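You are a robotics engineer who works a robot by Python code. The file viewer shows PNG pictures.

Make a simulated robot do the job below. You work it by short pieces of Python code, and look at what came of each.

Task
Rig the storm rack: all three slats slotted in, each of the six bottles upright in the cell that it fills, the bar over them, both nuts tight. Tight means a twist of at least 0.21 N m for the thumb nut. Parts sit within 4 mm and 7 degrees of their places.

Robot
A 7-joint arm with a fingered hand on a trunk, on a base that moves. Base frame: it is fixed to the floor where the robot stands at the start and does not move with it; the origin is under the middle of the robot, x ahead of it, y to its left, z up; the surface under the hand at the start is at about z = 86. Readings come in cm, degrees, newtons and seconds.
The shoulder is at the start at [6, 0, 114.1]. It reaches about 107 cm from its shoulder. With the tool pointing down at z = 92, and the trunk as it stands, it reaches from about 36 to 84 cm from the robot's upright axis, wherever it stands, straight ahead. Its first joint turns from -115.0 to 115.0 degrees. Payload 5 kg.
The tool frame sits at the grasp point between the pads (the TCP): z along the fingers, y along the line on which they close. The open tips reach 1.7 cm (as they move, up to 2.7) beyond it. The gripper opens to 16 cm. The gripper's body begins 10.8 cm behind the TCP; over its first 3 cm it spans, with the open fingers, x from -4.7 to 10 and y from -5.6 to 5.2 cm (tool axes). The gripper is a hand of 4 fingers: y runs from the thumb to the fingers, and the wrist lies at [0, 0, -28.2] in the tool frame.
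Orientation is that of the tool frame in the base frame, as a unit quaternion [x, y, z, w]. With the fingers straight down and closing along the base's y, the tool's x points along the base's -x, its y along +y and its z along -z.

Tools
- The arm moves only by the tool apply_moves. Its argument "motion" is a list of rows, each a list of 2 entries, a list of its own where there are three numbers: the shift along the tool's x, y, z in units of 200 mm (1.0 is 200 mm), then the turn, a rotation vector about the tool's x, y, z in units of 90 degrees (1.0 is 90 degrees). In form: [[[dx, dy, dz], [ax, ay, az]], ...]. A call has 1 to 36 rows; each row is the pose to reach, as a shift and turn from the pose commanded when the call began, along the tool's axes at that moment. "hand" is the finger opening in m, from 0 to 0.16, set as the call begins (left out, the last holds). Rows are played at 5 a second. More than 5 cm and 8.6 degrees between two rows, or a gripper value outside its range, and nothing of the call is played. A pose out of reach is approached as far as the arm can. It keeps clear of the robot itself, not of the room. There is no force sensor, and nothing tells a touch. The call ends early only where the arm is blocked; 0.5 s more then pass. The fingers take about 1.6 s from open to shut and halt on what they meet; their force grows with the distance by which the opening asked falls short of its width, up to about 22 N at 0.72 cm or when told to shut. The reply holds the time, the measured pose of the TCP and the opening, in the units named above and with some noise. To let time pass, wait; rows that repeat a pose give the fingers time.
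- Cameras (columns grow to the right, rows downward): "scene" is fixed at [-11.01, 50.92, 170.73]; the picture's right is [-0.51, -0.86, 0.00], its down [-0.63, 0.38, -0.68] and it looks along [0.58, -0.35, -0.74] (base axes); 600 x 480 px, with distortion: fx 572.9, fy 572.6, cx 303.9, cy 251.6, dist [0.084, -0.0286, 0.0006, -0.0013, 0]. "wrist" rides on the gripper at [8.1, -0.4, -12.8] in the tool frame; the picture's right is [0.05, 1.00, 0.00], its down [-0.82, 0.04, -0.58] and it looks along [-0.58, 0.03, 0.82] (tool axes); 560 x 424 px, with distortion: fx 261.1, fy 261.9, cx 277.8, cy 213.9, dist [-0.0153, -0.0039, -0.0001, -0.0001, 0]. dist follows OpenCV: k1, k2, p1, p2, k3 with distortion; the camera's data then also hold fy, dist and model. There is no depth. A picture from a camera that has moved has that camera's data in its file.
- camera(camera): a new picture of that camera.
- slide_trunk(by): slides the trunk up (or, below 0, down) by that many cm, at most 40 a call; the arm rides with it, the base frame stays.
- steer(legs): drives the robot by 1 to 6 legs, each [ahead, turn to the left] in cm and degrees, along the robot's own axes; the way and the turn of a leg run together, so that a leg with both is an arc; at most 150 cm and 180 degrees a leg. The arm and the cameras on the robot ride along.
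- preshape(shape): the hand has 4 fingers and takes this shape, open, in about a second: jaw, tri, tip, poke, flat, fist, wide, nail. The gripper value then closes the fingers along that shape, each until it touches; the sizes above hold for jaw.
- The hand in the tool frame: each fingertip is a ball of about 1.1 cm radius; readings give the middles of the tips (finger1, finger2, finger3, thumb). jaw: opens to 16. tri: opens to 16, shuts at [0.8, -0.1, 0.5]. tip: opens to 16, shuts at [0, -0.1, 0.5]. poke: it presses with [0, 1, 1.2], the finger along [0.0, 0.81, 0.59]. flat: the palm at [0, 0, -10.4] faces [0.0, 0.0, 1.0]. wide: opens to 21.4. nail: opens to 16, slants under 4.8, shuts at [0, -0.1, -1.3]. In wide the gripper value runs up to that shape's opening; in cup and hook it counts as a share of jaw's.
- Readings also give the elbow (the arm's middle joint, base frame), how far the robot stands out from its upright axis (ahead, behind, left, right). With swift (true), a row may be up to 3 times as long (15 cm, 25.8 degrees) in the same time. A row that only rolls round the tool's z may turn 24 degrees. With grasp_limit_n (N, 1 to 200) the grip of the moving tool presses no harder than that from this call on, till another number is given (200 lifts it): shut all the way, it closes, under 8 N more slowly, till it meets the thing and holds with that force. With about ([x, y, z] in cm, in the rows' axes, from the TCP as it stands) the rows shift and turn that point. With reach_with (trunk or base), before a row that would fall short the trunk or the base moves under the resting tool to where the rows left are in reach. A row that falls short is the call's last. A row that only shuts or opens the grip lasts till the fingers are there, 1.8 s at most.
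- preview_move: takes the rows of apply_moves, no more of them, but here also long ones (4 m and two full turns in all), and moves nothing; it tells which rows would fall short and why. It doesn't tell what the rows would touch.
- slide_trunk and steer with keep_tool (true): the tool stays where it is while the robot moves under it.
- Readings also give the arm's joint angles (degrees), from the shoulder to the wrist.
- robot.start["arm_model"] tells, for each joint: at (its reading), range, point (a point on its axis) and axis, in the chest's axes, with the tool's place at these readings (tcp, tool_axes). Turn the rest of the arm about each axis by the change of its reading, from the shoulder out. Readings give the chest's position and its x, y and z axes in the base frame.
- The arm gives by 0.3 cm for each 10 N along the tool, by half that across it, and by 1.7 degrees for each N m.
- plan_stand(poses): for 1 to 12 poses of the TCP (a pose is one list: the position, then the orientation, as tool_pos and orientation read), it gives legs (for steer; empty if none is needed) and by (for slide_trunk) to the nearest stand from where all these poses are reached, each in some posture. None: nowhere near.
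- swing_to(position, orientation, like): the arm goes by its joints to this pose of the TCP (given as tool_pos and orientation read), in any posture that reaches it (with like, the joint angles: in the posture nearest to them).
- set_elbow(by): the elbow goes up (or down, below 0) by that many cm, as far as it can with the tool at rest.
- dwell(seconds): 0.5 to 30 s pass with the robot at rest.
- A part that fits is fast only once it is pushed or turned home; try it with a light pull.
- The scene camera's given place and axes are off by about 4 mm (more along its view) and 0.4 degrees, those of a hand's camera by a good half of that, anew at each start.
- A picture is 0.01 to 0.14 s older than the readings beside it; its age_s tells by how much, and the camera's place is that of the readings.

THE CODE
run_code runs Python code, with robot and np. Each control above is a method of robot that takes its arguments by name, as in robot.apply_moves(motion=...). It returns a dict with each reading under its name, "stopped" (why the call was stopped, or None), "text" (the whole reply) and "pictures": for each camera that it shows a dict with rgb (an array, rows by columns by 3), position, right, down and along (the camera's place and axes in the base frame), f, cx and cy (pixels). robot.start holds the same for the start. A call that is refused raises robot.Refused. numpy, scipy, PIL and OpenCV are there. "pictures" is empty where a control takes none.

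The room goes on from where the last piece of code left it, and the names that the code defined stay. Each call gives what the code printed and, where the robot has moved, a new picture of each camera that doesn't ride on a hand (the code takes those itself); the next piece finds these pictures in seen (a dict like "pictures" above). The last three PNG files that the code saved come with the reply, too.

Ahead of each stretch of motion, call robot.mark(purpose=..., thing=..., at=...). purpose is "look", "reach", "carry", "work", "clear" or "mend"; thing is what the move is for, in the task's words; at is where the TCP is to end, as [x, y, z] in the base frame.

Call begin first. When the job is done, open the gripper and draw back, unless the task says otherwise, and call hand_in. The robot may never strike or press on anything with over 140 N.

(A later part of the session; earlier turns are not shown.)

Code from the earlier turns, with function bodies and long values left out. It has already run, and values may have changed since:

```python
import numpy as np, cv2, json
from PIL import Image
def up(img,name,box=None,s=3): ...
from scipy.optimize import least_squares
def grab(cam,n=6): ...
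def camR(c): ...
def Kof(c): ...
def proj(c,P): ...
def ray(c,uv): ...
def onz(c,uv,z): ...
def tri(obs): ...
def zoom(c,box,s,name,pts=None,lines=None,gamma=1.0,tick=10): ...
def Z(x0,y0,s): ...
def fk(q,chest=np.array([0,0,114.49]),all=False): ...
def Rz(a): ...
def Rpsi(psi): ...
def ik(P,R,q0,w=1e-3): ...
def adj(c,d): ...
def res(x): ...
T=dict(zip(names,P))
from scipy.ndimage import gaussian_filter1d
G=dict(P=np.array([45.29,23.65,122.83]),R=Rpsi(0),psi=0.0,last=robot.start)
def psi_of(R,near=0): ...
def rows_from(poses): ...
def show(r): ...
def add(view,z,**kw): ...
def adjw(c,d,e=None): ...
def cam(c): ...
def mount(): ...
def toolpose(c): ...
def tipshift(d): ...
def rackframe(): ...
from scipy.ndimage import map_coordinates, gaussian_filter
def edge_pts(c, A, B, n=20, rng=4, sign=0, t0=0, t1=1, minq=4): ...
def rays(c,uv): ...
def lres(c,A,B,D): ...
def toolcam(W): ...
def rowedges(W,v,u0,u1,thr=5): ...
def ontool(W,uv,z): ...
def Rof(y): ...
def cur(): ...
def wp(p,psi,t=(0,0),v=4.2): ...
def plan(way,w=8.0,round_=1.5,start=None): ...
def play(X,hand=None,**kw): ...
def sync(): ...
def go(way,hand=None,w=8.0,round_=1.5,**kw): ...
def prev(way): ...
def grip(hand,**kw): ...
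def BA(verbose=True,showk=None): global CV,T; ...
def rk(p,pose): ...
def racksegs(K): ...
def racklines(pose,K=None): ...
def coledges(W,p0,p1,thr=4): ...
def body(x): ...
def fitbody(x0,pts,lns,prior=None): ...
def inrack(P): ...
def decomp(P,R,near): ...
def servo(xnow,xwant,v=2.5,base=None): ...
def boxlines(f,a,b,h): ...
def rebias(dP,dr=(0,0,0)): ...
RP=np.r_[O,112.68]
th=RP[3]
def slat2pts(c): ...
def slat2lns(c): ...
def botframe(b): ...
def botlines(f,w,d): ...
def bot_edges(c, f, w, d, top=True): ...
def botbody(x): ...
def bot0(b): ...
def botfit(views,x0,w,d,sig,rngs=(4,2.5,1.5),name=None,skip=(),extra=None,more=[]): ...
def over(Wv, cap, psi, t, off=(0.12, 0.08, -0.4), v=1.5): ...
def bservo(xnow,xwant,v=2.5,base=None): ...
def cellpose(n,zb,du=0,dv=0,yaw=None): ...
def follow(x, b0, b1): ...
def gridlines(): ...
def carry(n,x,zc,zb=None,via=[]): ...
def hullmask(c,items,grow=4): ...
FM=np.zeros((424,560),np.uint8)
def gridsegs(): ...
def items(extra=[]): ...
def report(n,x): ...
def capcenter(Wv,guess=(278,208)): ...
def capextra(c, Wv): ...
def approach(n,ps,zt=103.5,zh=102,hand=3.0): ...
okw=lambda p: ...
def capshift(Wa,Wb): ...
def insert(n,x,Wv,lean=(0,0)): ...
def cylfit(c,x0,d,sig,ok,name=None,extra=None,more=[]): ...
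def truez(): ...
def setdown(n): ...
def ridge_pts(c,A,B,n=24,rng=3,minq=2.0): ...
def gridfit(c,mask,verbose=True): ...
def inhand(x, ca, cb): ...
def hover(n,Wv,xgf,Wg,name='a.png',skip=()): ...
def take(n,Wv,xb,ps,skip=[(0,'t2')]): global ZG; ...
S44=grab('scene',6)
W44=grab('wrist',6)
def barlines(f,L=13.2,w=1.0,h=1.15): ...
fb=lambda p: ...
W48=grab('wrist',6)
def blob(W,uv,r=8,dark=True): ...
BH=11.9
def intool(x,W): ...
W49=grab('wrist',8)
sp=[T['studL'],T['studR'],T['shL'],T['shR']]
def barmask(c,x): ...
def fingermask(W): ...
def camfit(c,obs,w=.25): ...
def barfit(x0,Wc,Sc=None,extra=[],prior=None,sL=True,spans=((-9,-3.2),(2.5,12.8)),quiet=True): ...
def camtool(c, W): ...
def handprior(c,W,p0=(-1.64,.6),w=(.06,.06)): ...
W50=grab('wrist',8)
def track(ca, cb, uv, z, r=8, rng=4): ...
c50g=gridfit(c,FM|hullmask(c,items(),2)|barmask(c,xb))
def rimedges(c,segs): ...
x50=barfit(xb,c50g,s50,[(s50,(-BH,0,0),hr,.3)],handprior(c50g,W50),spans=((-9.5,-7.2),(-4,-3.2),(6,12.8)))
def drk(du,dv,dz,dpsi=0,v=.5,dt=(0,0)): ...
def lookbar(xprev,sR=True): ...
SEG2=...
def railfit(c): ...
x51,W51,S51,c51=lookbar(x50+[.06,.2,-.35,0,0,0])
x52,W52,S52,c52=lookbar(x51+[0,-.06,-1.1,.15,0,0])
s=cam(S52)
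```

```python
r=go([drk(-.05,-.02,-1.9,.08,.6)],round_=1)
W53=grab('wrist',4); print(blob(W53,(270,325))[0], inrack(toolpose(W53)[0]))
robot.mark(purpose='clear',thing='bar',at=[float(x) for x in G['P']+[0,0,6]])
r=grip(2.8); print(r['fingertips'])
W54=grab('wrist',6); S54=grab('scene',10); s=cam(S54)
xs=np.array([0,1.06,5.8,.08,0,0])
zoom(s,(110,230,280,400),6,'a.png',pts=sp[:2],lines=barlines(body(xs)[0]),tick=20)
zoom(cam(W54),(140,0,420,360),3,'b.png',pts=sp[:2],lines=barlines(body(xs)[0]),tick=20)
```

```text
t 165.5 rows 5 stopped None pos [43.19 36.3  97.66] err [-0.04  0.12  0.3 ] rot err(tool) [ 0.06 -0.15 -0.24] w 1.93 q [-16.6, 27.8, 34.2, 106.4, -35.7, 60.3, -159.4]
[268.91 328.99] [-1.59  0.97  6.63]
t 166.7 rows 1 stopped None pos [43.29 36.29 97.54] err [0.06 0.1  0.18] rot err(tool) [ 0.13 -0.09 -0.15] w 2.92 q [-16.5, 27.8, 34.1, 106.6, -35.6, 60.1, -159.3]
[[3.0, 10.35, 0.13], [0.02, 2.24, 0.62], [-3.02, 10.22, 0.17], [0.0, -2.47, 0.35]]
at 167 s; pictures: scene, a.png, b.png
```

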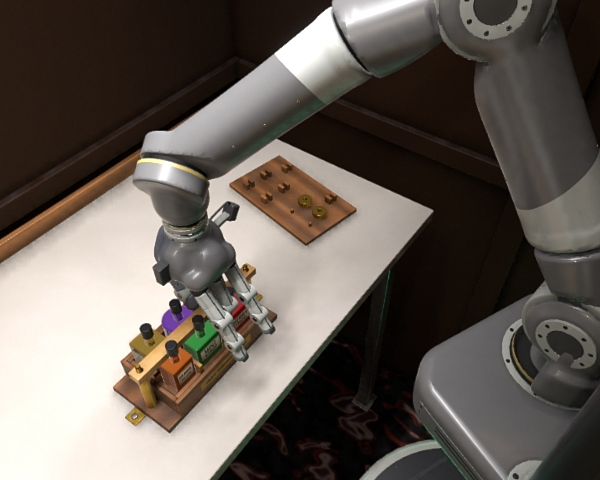

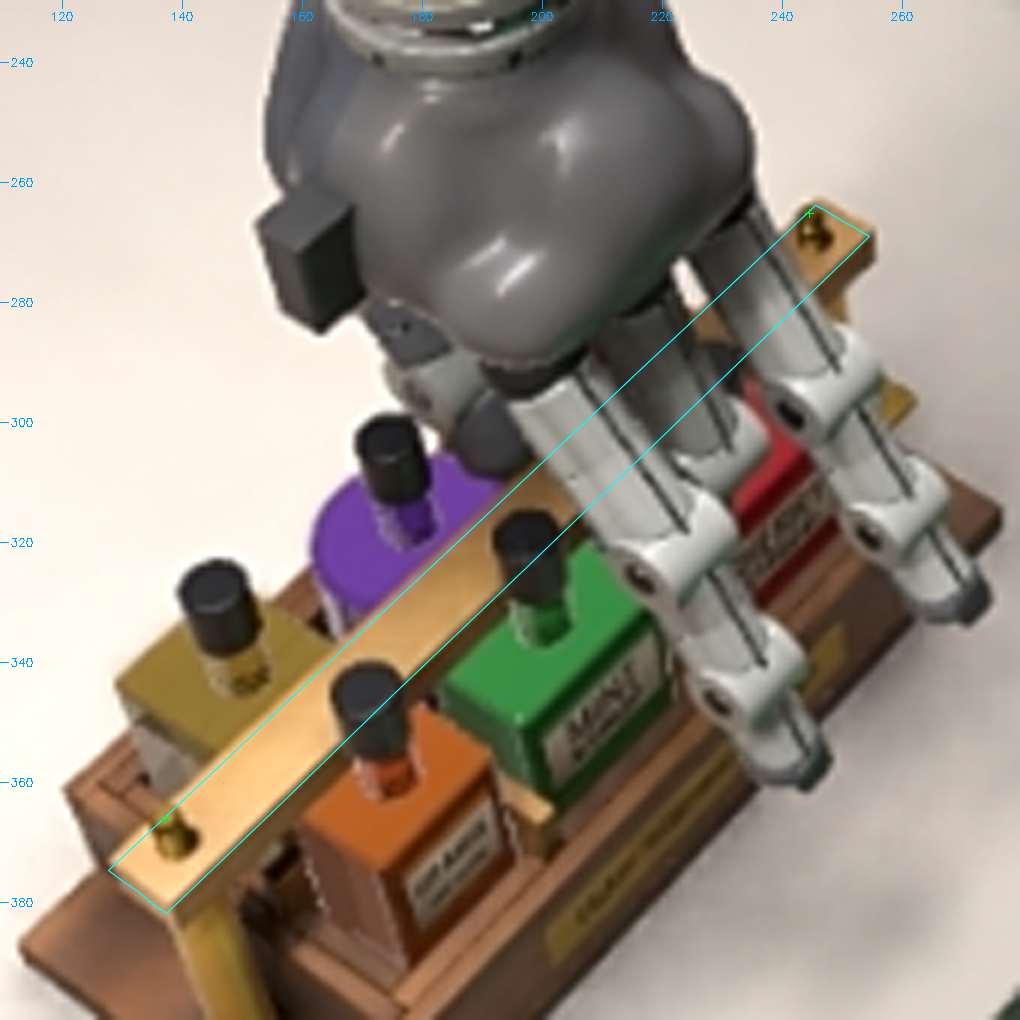

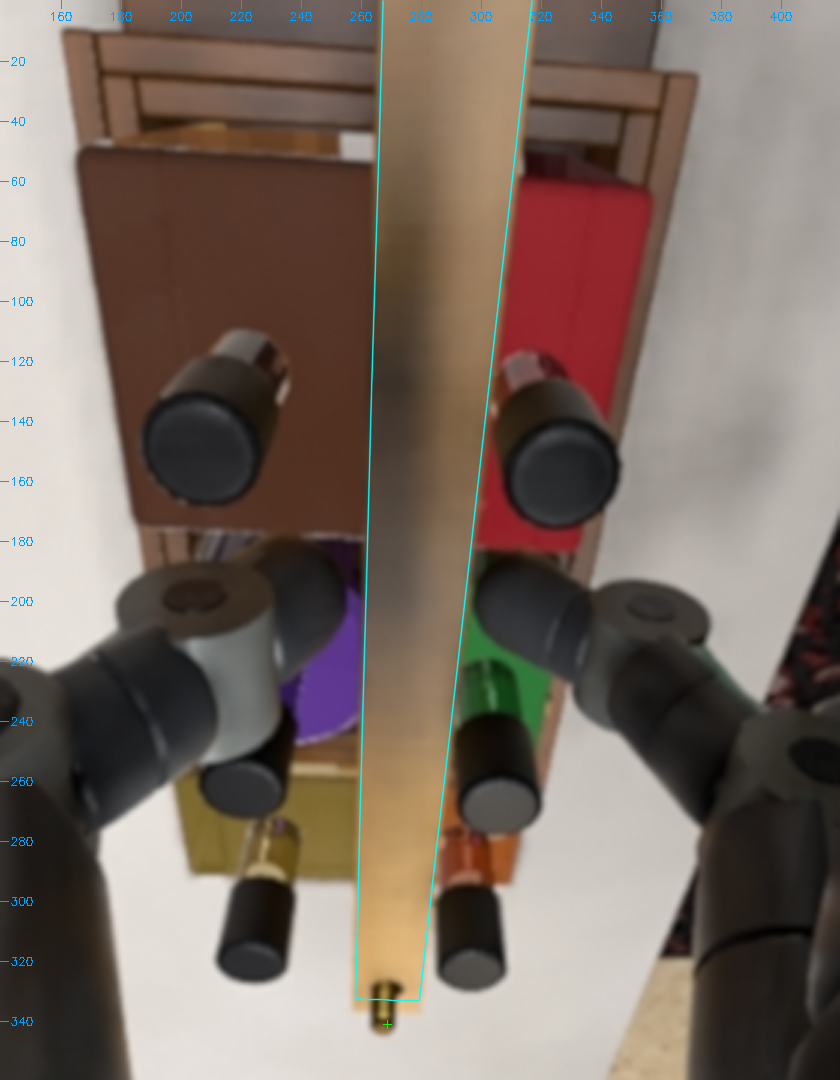

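```python
c=cam(W54)
for W in (W52,W53,W54): print(coledges(W,(263,322),(263,345),3),coledges(W,(276,322),(276,345),3))
zoom(s,(116,355,166,405),18,'a.png',pts=[T['studL'],T['shL']],lines=barlines(body(xs)[0]),tick=5)
zoom(s,(230,252,270,292),20,'b.png',pts=[T['studR'],T['shR']],lines=barlines(body(xs)[0]),tick=5)
zoom(c,(245,310,295,350),18,'c.png',pts=[T['studL']],lines=barlines(body(xs)[0]),tick=5)
```

```text
[([263.0, 323.48], -6), ([263.0, 326.74], 7), ([263.0, 332.28], 14)] [([276.0, 323.29], -9), ([276.0, 326.59], 10), ([276.0, 332.47], 10)]
[([263.0, 325.7], -7), ([263.0, 335.0], 13), ([263.0, 340.53], 12)] [([276.0, 325.61], -10), ([276.0, 329.06], 11), ([276.0, 335.11], 11)]
[([263.0, 327.42], -15), ([263.0, 336.54], 11), ([263.0, 342.92], 19)] [([276.0, 327.47], -4), ([276.0, 330.77], 7), ([276.0, 337.01], 11)]
at 167 s; pictures: a.png, b.png, c.png
```

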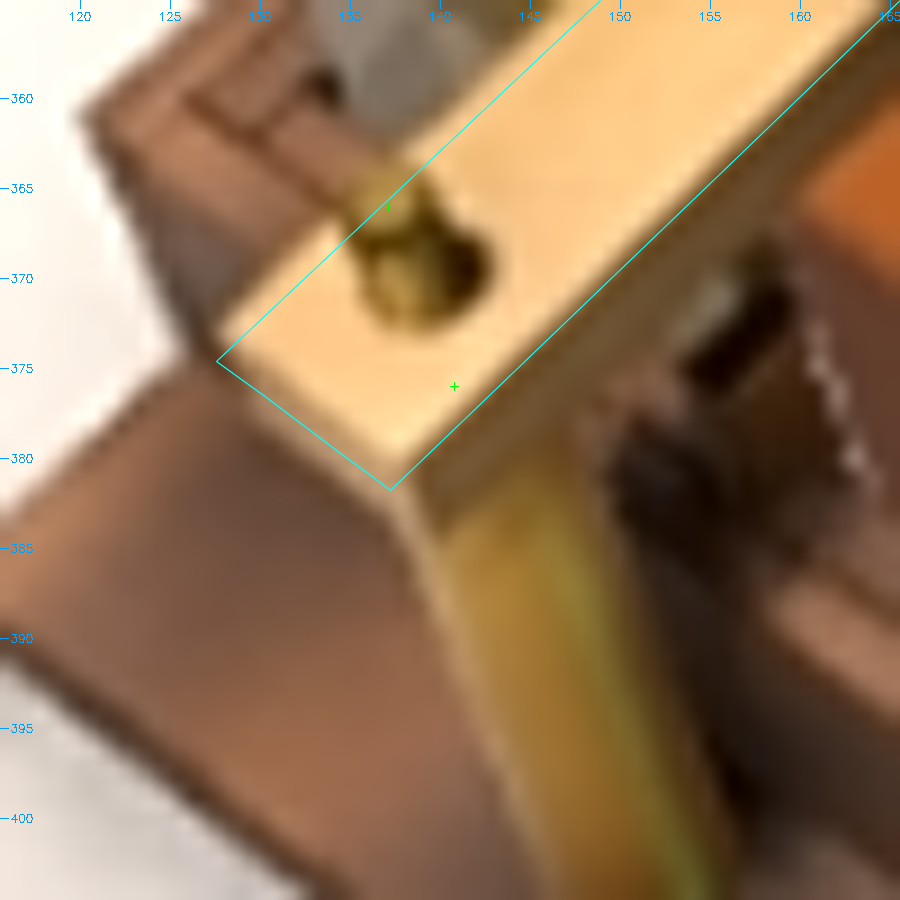

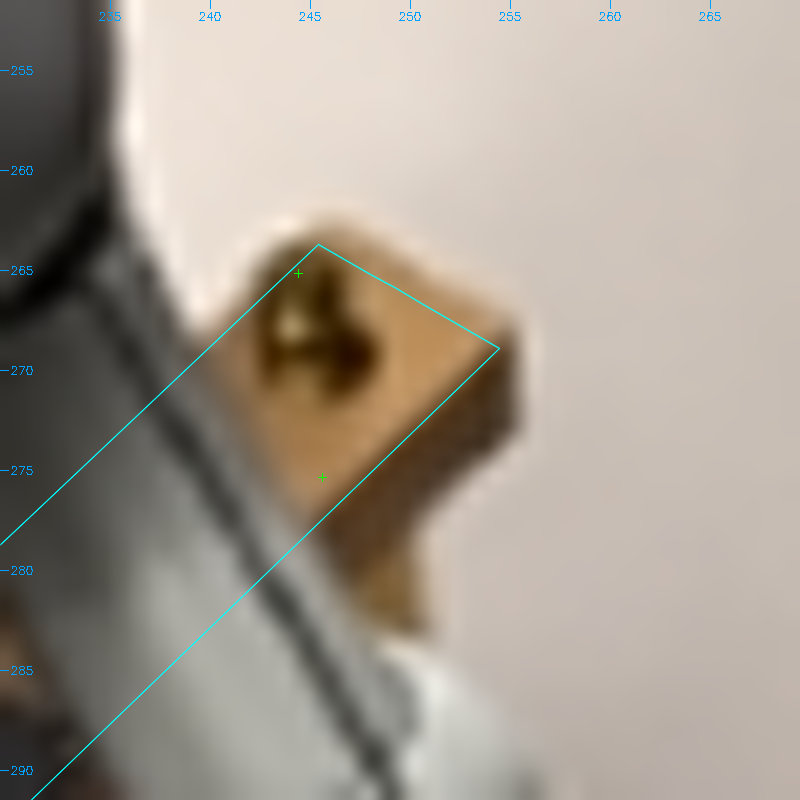

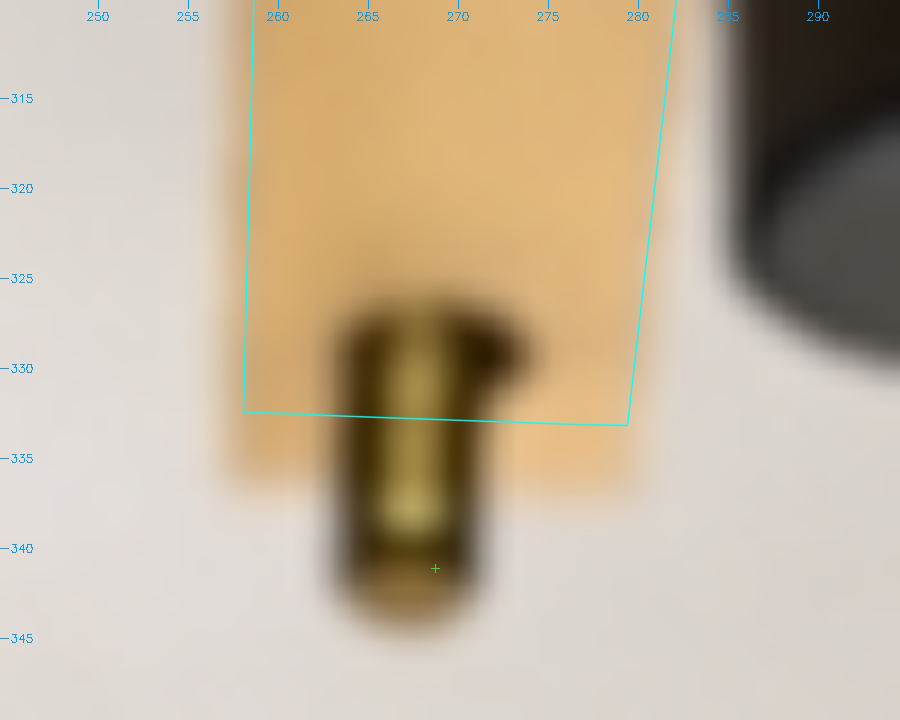

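```python
print('bar top L',[inrack(onz(s,(139.4,369.8),z)).round(2) for z in(96.9,97.0,97.1)])
print('stud px/cm',proj(c,[T['studL'],T['studL']-[0,0,1.2],T['studL']-[0,0,1.4]]))
zoom(s,(270,170,360,250),11,'a.png',pts=[T['nut1'],T['nut2'],T['peg1'],T['peg2']],tick=10)
zoom(s,(292,188,332,228),24,'b.png',pts=[T['nut1'],T['nut2'],T['peg1'],T['peg2']],tick=5)
r=robot.camera(camera='wrist'); print(r['text'][:600])
```

```text
bar top L [array([11.69,  0.91,  5.86]), array([11.72,  0.97,  5.96]), array([11.75,  1.03,  6.06])]
stud px/cm [[268.68 341.07]
 [269.1  328.08]
 [269.16 326.01]]
taken
at 167 s; pictures: a.png, b.png
```

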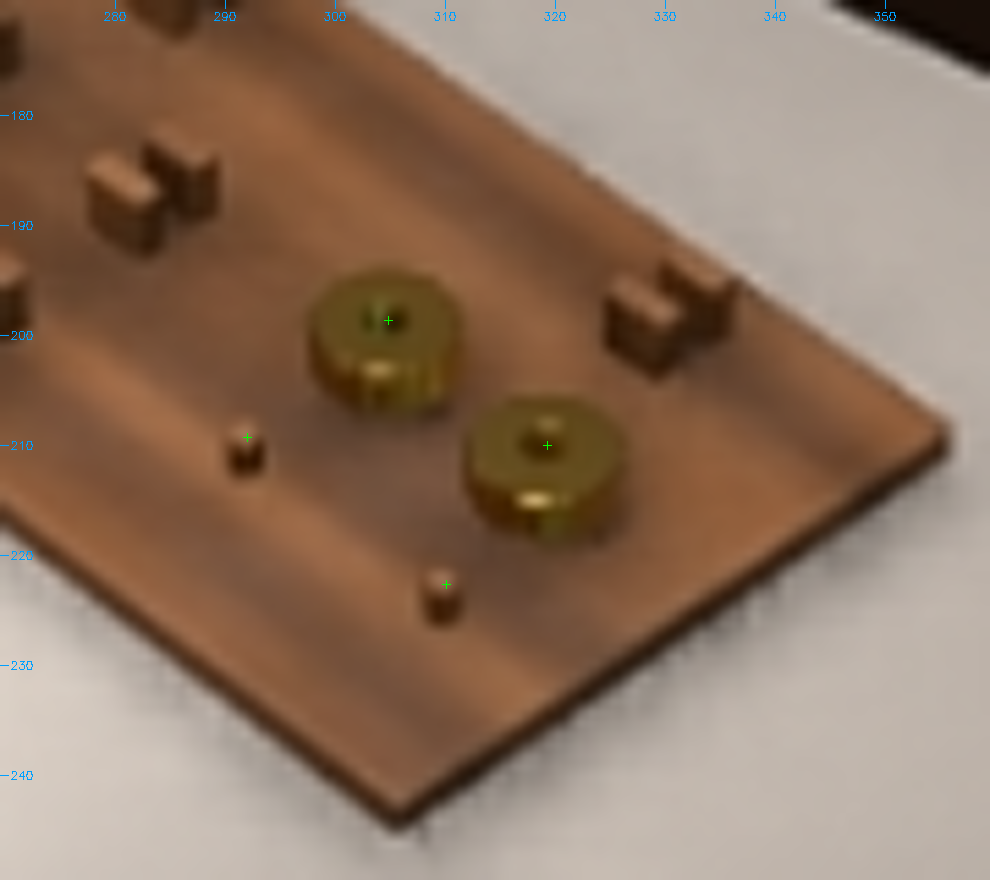

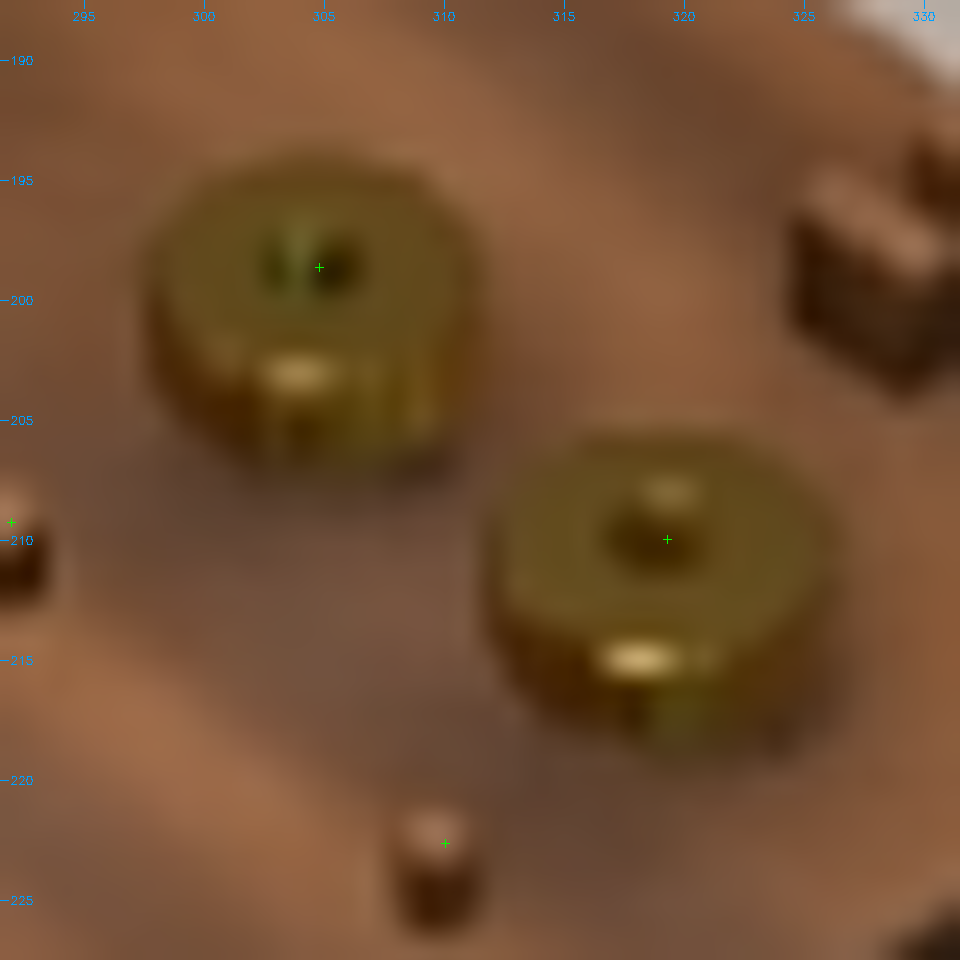

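```python
cand=[]
for k,v in list(globals().items()):
    if isinstance(v,dict) and 'rgb' in v and v.get('rgb') is not None and v['f']<400 and k[0]=='W' and k[1:2].isdigit():
        c=cam(v)
        for n in('nut1','nut2'):
            d=T[n]-c['position']; dep=d@c['along']
            if dep>3:
                uv=proj(c,T[n])[0]
                if 15<uv[0]<545 and 15<uv[1]<380 and FM[int(uv[1]),int(uv[0])]==0: cand.append((round(dep,1),k,n,uv.round(0).tolist(),round(np.degrees(np.arcsin(-d[2]/np.linalg.norm(d))))))
cand.sort(); print(*cand[:24],sep='\n')
for nm,uv in (('A1',(327.5,196.5)),('A2',(333,195)),('B1',(281,185.5)),('B2',(286,184))): print(nm,onz(s,uv,88.1))
tiles=[]
for dep,k,n,uv,el in cand[:12]:
    W=globals()[k]; r_=int(261*2.6/dep); x,y=int(uv[0]),int(uv[1]); im=cv2.copyMakeBorder(W['rgb'],80,80,80,80,cv2.BORDER_CONSTANT)[y+80-r_:y+80+r_,x+80-r_:x+80+r_]
    im=np.ascontiguousarray(cv2.resize(im,(300,300),interpolation=cv2.INTER_CUBIC)); cv2.putText(im,f'{k} {n} {el}',(4,14),0,.5,(0,255,255),1); tiles.append(im)
while len(tiles)<12: tiles.append(np.zeros((300,300,3),np.uint8))
Image.fromarray(np.vstack([np.hstack(tiles[i:i+4]) for i in(0,4,8)])).save('a.png')
zoom(s,(220,145,365,255),7,'b.png',tick=10)
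```

```text
(np.float64(12.6), 'W40', 'nut2', [203.0, 149.0], 38)
(np.float64(13.2), 'W3', 'nut1', [382.0, 23.0], 72)
(np.float64(13.2), 'W4', 'nut1', [382.0, 22.0], 72)
(np.float64(15.8), 'W3', 'nut2', [358.0, 115.0], 69)
(np.float64(15.8), 'W4', 'nut2', [358.0, 115.0], 69)
(np.float64(16.4), 'W2', 'nut1', [367.0, 17.0], 74)
(np.float64(19.1), 'W2', 'nut2', [348.0, 94.0], 72)
(np.float64(20.4), 'W32', 'nut2', [26.0, 31.0], 54)
(np.float64(21.1), 'W5', 'nut1', [344.0, 27.0], 79)
(np.float64(23.8), 'W5', 'nut2', [332.0, 88.0], 76)
(np.float64(29.2), 'W1', 'nut1', [286.0, 74.0], 83)
(np.float64(31.9), 'W1', 'nut2', [282.0, 116.0], 75)
(np.float64(41.2), 'W36', 'nut1', [67.0, 275.0], 33)
(np.float64(51.3), 'W0', 'nut1', [168.0, 169.0], 56)
(np.float64(54.0), 'W0', 'nut2', [176.0, 190.0], 54)
A1 [63.66 -0.92 88.1 ]
A2 [63.45 -2.19 88.1 ]
B1 [71.92  5.86 88.1 ]
B2 [71.78  4.67 88.1 ]
at 167 s; pictures: a.png, b.png
```

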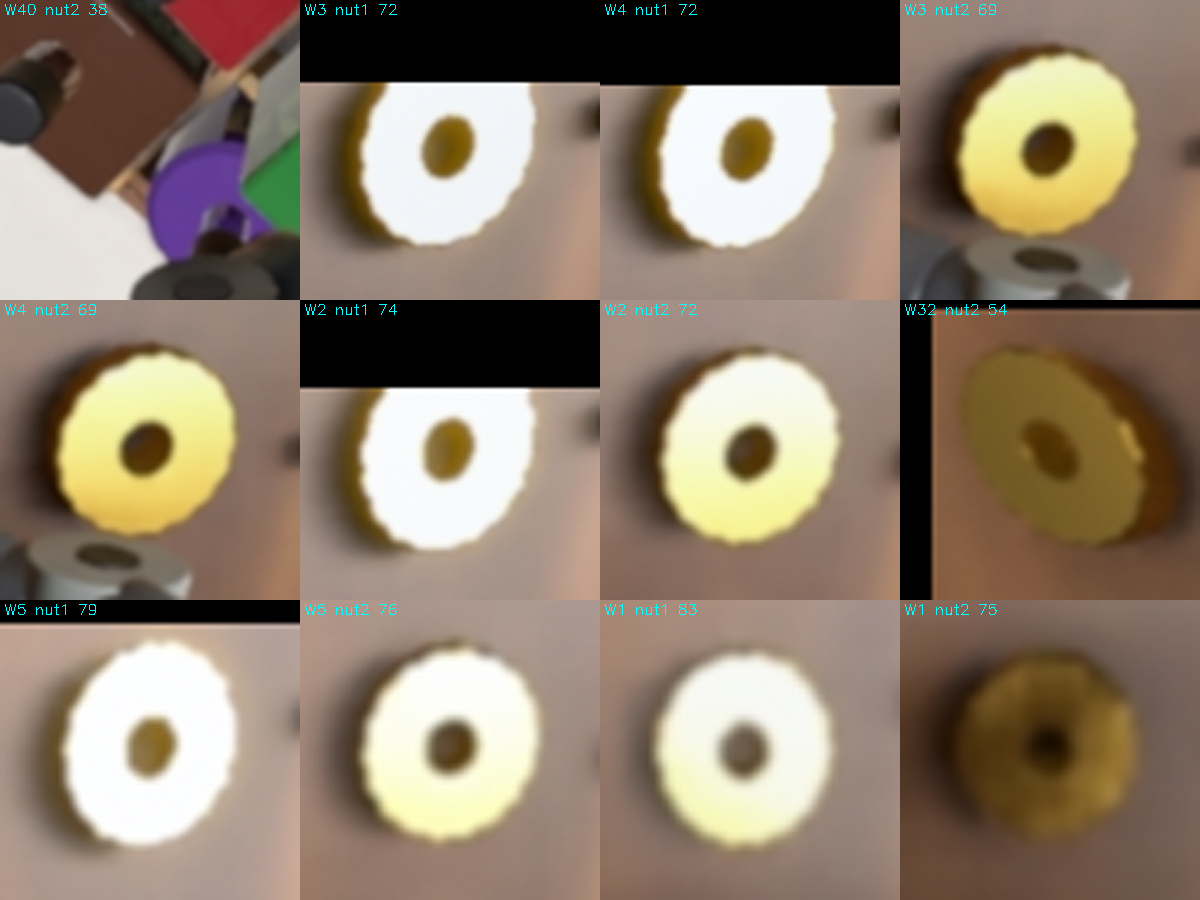

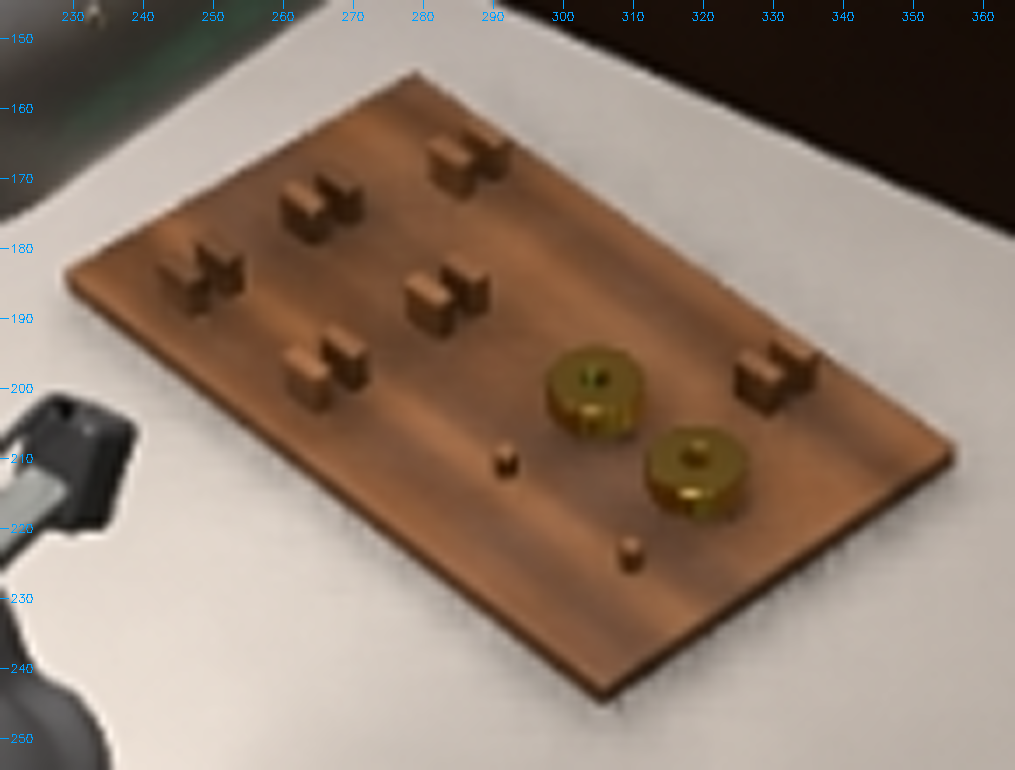

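```python
zoom(cam(S44),(115,310,235,380),10,'a.png',tick=5,gamma=.7)
zoom(cam(W44),(70,165,460,300),3,'b.png',tick=20,gamma=.7)
```

```text
at 167 s; pictures: a.png, b.png
```

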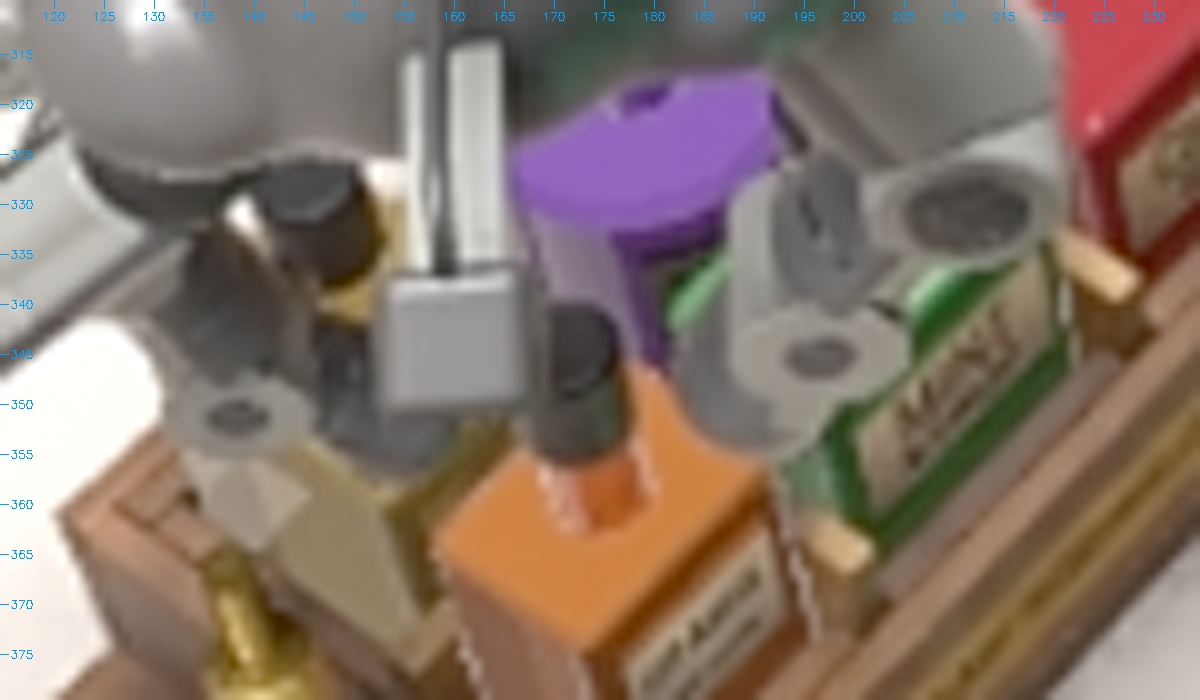

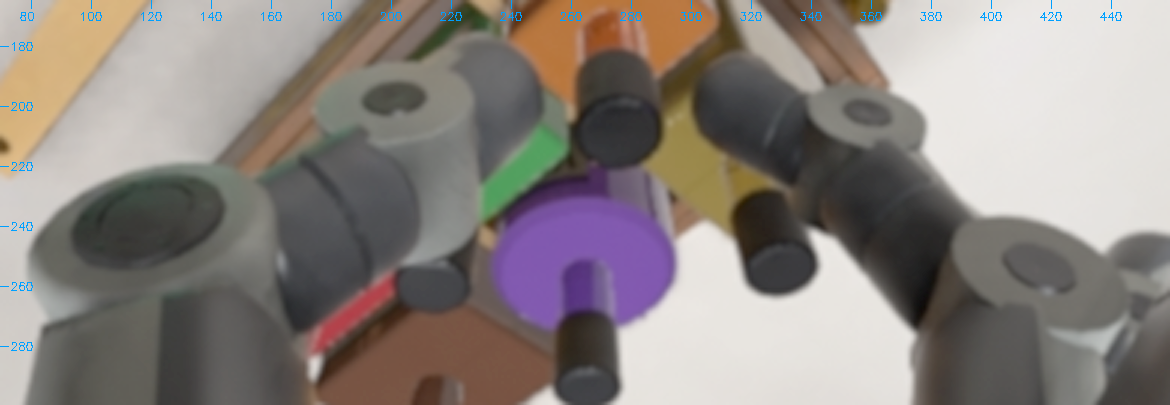

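```python
s44,w44=cam(S44),cam(W44); Pt,Rt=toolpose(W44)
ob={'thD':((196.7,345.2),(200.6,197.3),26.3),'thM':((211.3,330.8),(118.3,236.8),41),'fD':((138.3,351.2),(358.6,201.8),19.8)}
for k,(a,b,rp) in ob.items():
    P,e=tri([(s44,np.array(a)),(w44,np.array(b))]); dep=(P-w44['position'])@w44['along']
    print(k,Rt.T@(P-Pt),e,'r',rp/261*dep)
tc=toolcam(W44)
for k,(a,b,rp) in list(ob.items())+[('fM',(0,(415.7,253.8),29))]:
    d=rays(tc,np.array([b]))[0]
    for x in (.9,1.1,1.3,1.5):
        t=(x-tc['position'][0])/d[0]; P=tc['position']+t*d; print(k,x,P.round(2),'r %.2f'%(rp/261*(P-tc['position'])@tc['along']), proj(s44,Rt@P+Pt)[0].round(1))
```

```text
thD [ 1.23 -3.79 -1.6 ] [[-0.0, 0.0], [-0.0, 0.1]] r 1.3183459053092819
thM [ 1.47 -6.07 -5.13] [[0.1, 0.3], [0.2, 1.0]] r 1.569607720229607
fD [ 1.13  4.35 -1.23] [[0.0, 0.2], [0.1, 0.6]] r 1.0384551921968916
thD 0.9 [ 0.9  -3.96 -1.06] r 1.38 [198.1 345.3]
thD 1.1 [ 1.1  -3.86 -1.38] r 1.34 [197.3 345.3]
thD 1.3 [ 1.3  -3.76 -1.69] r 1.31 [196.4 345.3]
thD 1.5 [ 1.5  -3.66 -2.01] r 1.27 [195.6 345.3]
thM 0.9 [ 0.9  -6.59 -4.43] r 1.71 [215.3 330.3]
thM 1.1 [ 1.1  -6.42 -4.65] r 1.66 [214.  330.6]
thM 1.3 [ 1.3  -6.25 -4.88] r 1.62 [212.8 331. ]
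thM 1.5 [ 1.5  -6.08 -5.1 ] r 1.57 [211.5 331.3]
fD 0.9 [ 0.9   4.51 -0.8 ] r 1.08 [137.7 351.8]
fD 1.1 [ 1.1   4.38 -1.12] r 1.05 [138.3 351.7]
fD 1.3 [ 1.3   4.25 -1.44] r 1.02 [138.8 351.5]
fD 1.5 [ 1.5   4.12 -1.76] r 0.99 [139.3 351.4]
fM 0.9 [ 0.9   5.96 -4.74] r 1.22 [122.4 337. ]
fM 1.1 [ 1.1   5.79 -4.96] r 1.19 [123.3 337.2]
fM 1.3 [ 1.3   5.62 -5.17] r 1.16 [124.2 337.4]
fM 1.5 [ 1.5   5.45 -5.39] r 1.12 [125.1 337.6]
at 167 s; pictures: none, as the robot has not moved
```

```python
n1=T['nut1']; c0=cur()
way=[wp(np.r_[c0[:2],102.0],112.9,(0,0),2.8),wp((46.5,30,104),85,(0,0)),wp((58.5,7.5,101),-5,(0,0)),wp(np.r_[n1[:2],96],-18,(0,0)),wp(np.r_[n1[:2],91.6],-18,(0,0),2.5)]
prev(way)
X=plan(way); print(X.round(1))
```

```text
every row is in reach
fingertips at the last pose, as now bent (base frame): [[60.8, 14.0, 91.5], [61.2, 5.4, 91.0], [66.5, 11.9, 91.4], [59.7, 0.8, 91.3]]
[[ 43.2  36.2  98.2 112.9  -0.   -0. ]
 [ 43.3  36.1 100.6 112.7  -0.   -0. ]
 [ 43.7  35.3 102.2 108.7  -0.   -0. ]
 [ 44.6  33.6 102.8 101.2   0.    0. ]
 [ 45.5  31.9 103.4  93.4   0.    0. ]
 [ 46.4  30.1 103.8  85.7   0.    0. ]
 [ 47.4  28.2 103.8  77.9   0.    0. ]
 [ 48.5  26.3 103.5  70.2   0.    0. ]
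 [ 49.5  24.4 103.2  62.4   0.    0. ]
 [ 50.5  22.4 103.   54.7   0.    0. ]
 [ 51.6  20.5 102.7  46.9   0.    0. ]
 [ 52.6  18.6 102.5  39.2   0.    0. ]
 [ 53.6  16.6 102.2  31.5   0.    0. ]
 [ 54.7  14.7 102.   23.7   0.    0. ]
 [ 55.7  12.7 101.7  16.    0.    0. ]
 [ 56.7  10.8 101.4   8.2   0.    0. ]
 [ 57.8   8.9 101.2   0.5   0.    0. ]
 [ 58.9   6.7  99.9  -7.2   0.    0. ]
 [ 60.    4.3  97.2 -14.6   0.    0. ]
 [ 60.5   3.2  94.6 -17.9   0.    0. ]
 [ 60.5   3.2  92.4 -18.    0.    0. ]
 [ 60.5   3.2  91.6 -18.    0.    0. ]]
at 167 s; pictures: scene
```

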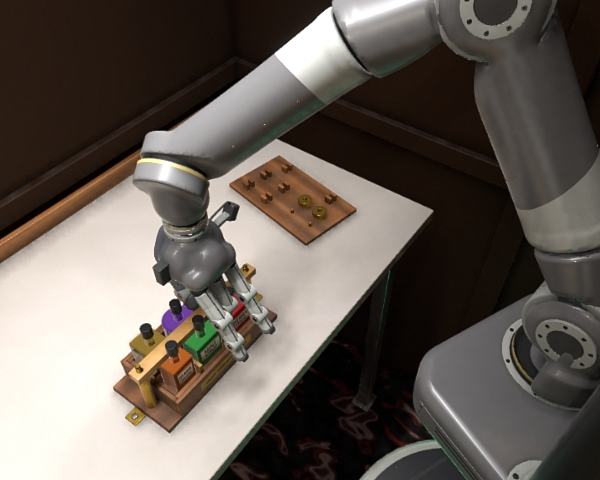

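```python
robot.mark(purpose='reach',thing='first thumb nut',at=[float(n1[0]),float(n1[1]),88.8])
r=play(X,hand=4.0); print(r['fingertips'])
W55=grab('wrist',8); c=cam(W55)
def ring(P,r_,n=16,R=np.eye(3)):
    a=np.linspace(0,2*np.pi,n+1); Q=np.array(P)+np.c_[r_*np.cos(a),r_*np.sin(a),0*a]@R.T; return [(Q[i],Q[i+1]) for i in range(n)]
zoom(c,(170,90,390,280),5,'a.png',pts=[T['nut1'],T['nut2'],T['peg1'],T['peg2']],tick=10)
zoom(c,(235,135,320,220),11,'b.png',pts=[T['nut1']],tick=5,gamma=.7)
```

```text
t 171.5 rows 22 stopped None pos [60.32  3.38 91.78] err [-0.17  0.2   0.18] rot err(tool) [ 0.07 -0.09 -0.11] w 4.17 q [0.2, 32.5, 4.8, 103.1, -17.5, 51.9, -79.3]
[[2.97, 12.34, -1.3], [-0.03, 3.14, 0.66], [-3.01, 11.84, -0.99], [0.02, -3.23, 0.34]]
at 171 s; pictures: scene, a.png, b.png
```

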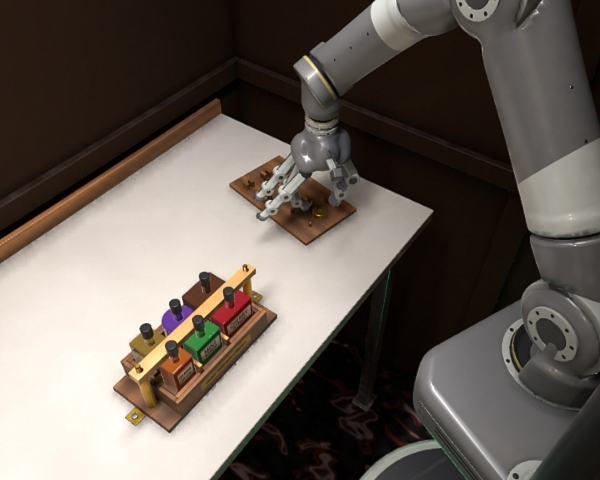

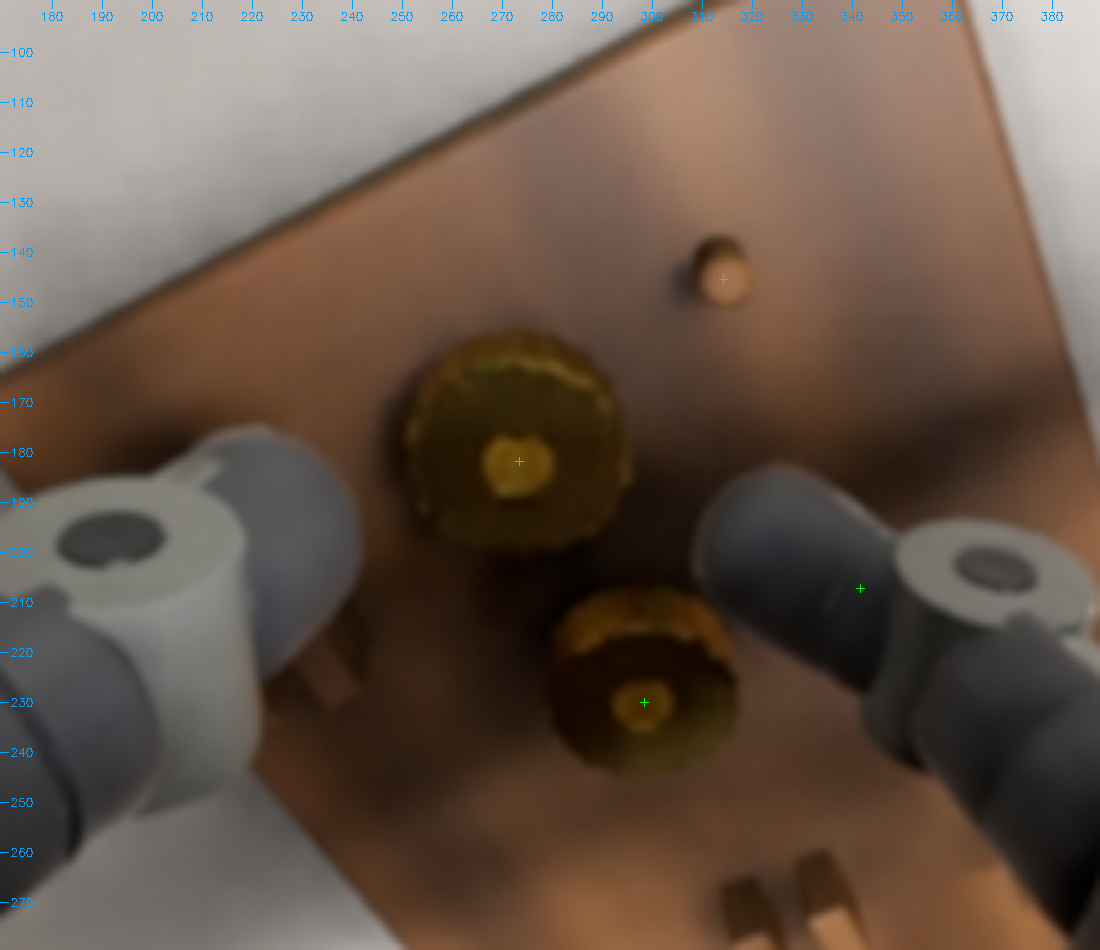

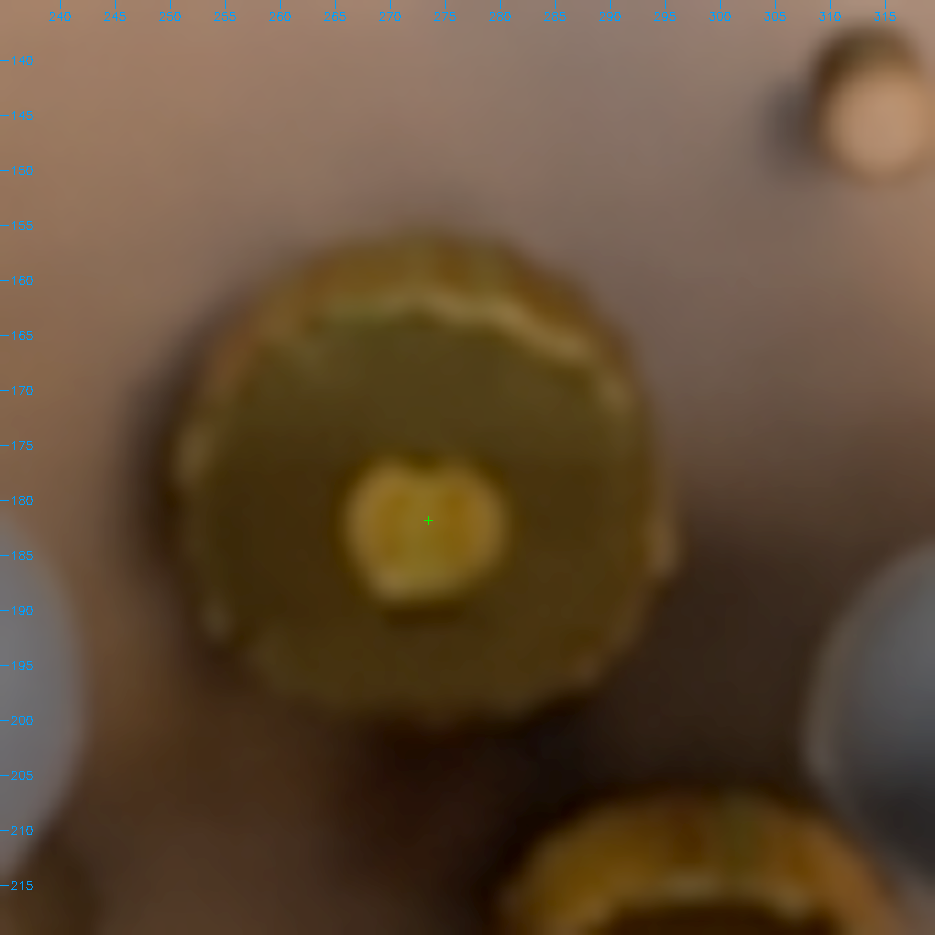

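```python
pn=onz(c,(273.3,182.7),88.7); print(pn, onz(c,(298.2,230.5),88.7))
Pt,Rt=toolpose(W55); print('nut in tool',Rt.T@(pn-Pt))
y=over(W55,pn,-18,(0,0),off=(.08,.12,.05),v=1.0); print(y)
y0=y.copy(); y0[2]+=1.6; y0[6]=1.6
r=go([y0,y],hand=3.7,round_=1.2); print(r['fingertips'])
W56=grab('wrist',8); c=cam(W56); Pt,Rt=toolpose(W56)
zoom(c,(215,150,340,250),9,'a.png',pts=[pn,Pt+Rt@[.08,.12,.05]],lines=ring(pn,1.52),tick=10,gamma=.7)
```

```text
[60.55  3.15 88.7 ] [65.08  3.91 88.7 ]
nut in tool [-0.29 -0.14  3.08]
[ 60.76   2.81  88.57 -18.     0.     0.     1.  ]
t 172.8 rows 4 stopped None pos [60.64  2.98 89.03] err [-0.12  0.17  0.47] rot err(tool) [ 0.33 -0.11 -0.19] w 3.58 q [-0.6, 35.5, 3.3, 102.6, -16.1, 48.8, -79.3]
[[3.04, 12.4, -1.48], [0.02, 2.63, 0.56], [-3.05, 12.5, -1.45], [-0.03, -2.91, 0.44]]
at 173 s; pictures: scene, a.png
```

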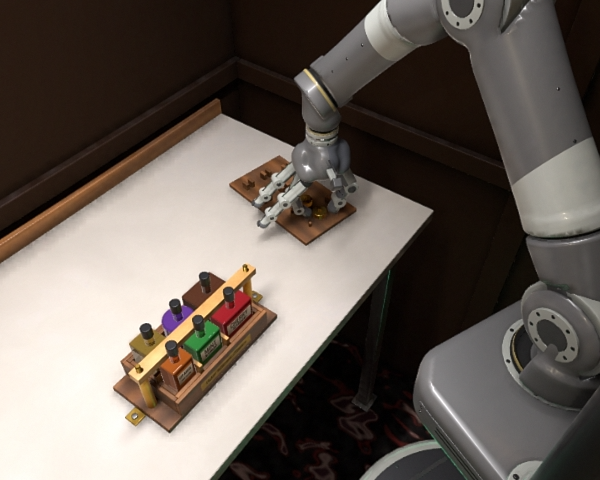

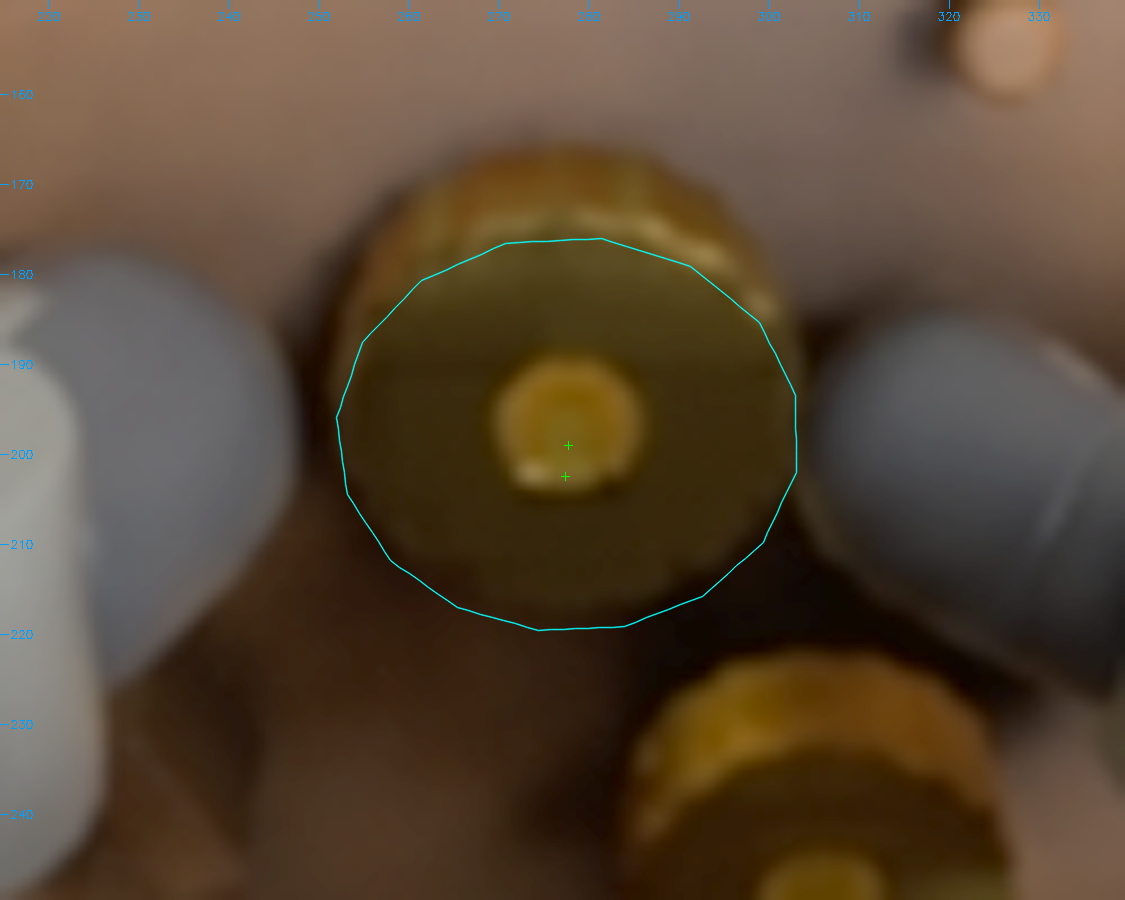

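```python
def bore(W,uv,r=10,sign=1):
    # centre of the bright (or dark) bore: ellipse fit on radial edges
    img=W['rgb'].astype(float)[...,:2].mean(2); c0=np.array(uv,float)
    for it in range(2):
        pts=[]
        for a in np.linspace(0,2*np.pi,32,endpoint=False):
            ss=np.arange(.3*r,1.35*r,.25); d=np.array([np.cos(a),np.sin(a)])
            pr=map_coordinates(img,[c0[1]+ss*d[1],c0[0]+ss*d[0]],order=1); g=-sign*gaussian_filter1d(pr,2.5,order=1); i=np.argmax(g); pts.append(c0+ss[i]*d)
        pts=np.array(pts)
        s=least_squares(lambda x:(np.hypot((pts[:,0]-x[0])/x[2],(pts[:,1]-x[1])/x[3])-1)*x[2]/.3,np.r_[c0,.8*r,.75*r],loss='cauchy'); c0=s.x[:2]
    return s.x
c55=cam(W55); c56=cam(W56); ob=[]
for P,rr in ((pn,9),(np.array([65.08,3.91,88.7]),7.5),(T['peg1'],6)):
    a=bore(W55,proj(c55,P)[0],rr); Q=onz(c55,a[:2],P[2]); b=bore(W56,proj(c56,Q)[0]+[0,-2],rr*1.15); print(a,b,proj(c56,Q)[0]); ob.append((Q,b[:2]))
for uv,z,rr in (((323,266),88.1,9),):
    P,q,d,ncc=track(c55,c56,uv,z,rr); print(d,ncc); ob.append((P,q))
def camfit(c,obs,w=.25,sp_=.12):
    s=least_squares(lambda x:np.concatenate([x[:3]/sp_,x[3:]/.1]+[(proj(adj(c,x),P)[0]-uv)/w for P,uv in obs]),np.zeros(6))
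    print('camfit',s.x,(s.fun[6:]*w).round(2)); return adj(c,s.x)
c56f=camfit(c56,ob,.35); Pt,Rt=camtool(c56f,W56); print('nut in tool',Rt.T@(ob[0][0]-Pt))
```

```text
[273.07 182.48   6.94   6.18] [277.6  196.66   7.89   7.08] [277.37 198.75]
[298.1  230.71   5.92   5.08] [305.52 249.28   6.61   4.82] [305.21 251.55]
[314.37 145.4    4.24   4.24] [326.56 154.12   5.05   5.13] [325.98 156.3 ]
[-0.04 -2.74] 0.970313356485153
camfit [ 0.03 -0.04  0.15 -0.01 -0.09  0.01] [ 0.28 -0.25 -0.04 -0.08 -0.34  0.02  0.13  0.48]
nut in tool [0.22 0.15 0.49]
at 173 s; pictures: none, as the robot has not moved
```

```python
def dtool(dx,dy,dz,dpsi=0,v=.5):
    c0=cur(); return wp(c0[:3]+G['R']@np.array([dx,dy,dz]),c0[3]+dpsi,c0[4:6],v)
r=go([dtool(.13,.02,.42)],round_=1)
W57=grab('wrist',4); print(bore(W57,(277.3,201),10))
r=grip(0,grasp_limit_n=14); print(r['fingertips'])
W58=grab('wrist',6); print(bore(W58,(277.3,201),10)); c=cam(W58); Pt,Rt=toolpose(W58)
zoom(c,(215,150,340,250),9,'a.png',pts=[Pt+Rt@[.08,.12,.05]],tick=10,gamma=.7)
```

```text
t 173.7 rows 2 stopped None pos [60.64  3.01 89.03] err [-0.    0.14  0.88] rot err(tool) [ 0.26 -0.28 -0.24] w 3.7 q [-0.6, 35.5, 3.3, 102.7, -16.2, 48.6, -79.1]
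[277.77 196.95   7.94   7.12]
t 174.4 rows 1 stopped None pos [60.73  2.72 89.06] err [ 0.09 -0.15  0.91] rot err(tool) [ 0.4  -0.44 -0.17] w 2.83 q [-0.7, 35.4, 3.1, 102.7, -16.4, 48.8, -79.0]
[[3.04, 12.4, -1.48], [-0.02, 2.46, 0.6], [-3.05, 12.5, -1.45], [-0.01, -2.65, 0.39]]
[276.63 196.04   7.98   7.12]
at 174 s; pictures: scene, a.png
```

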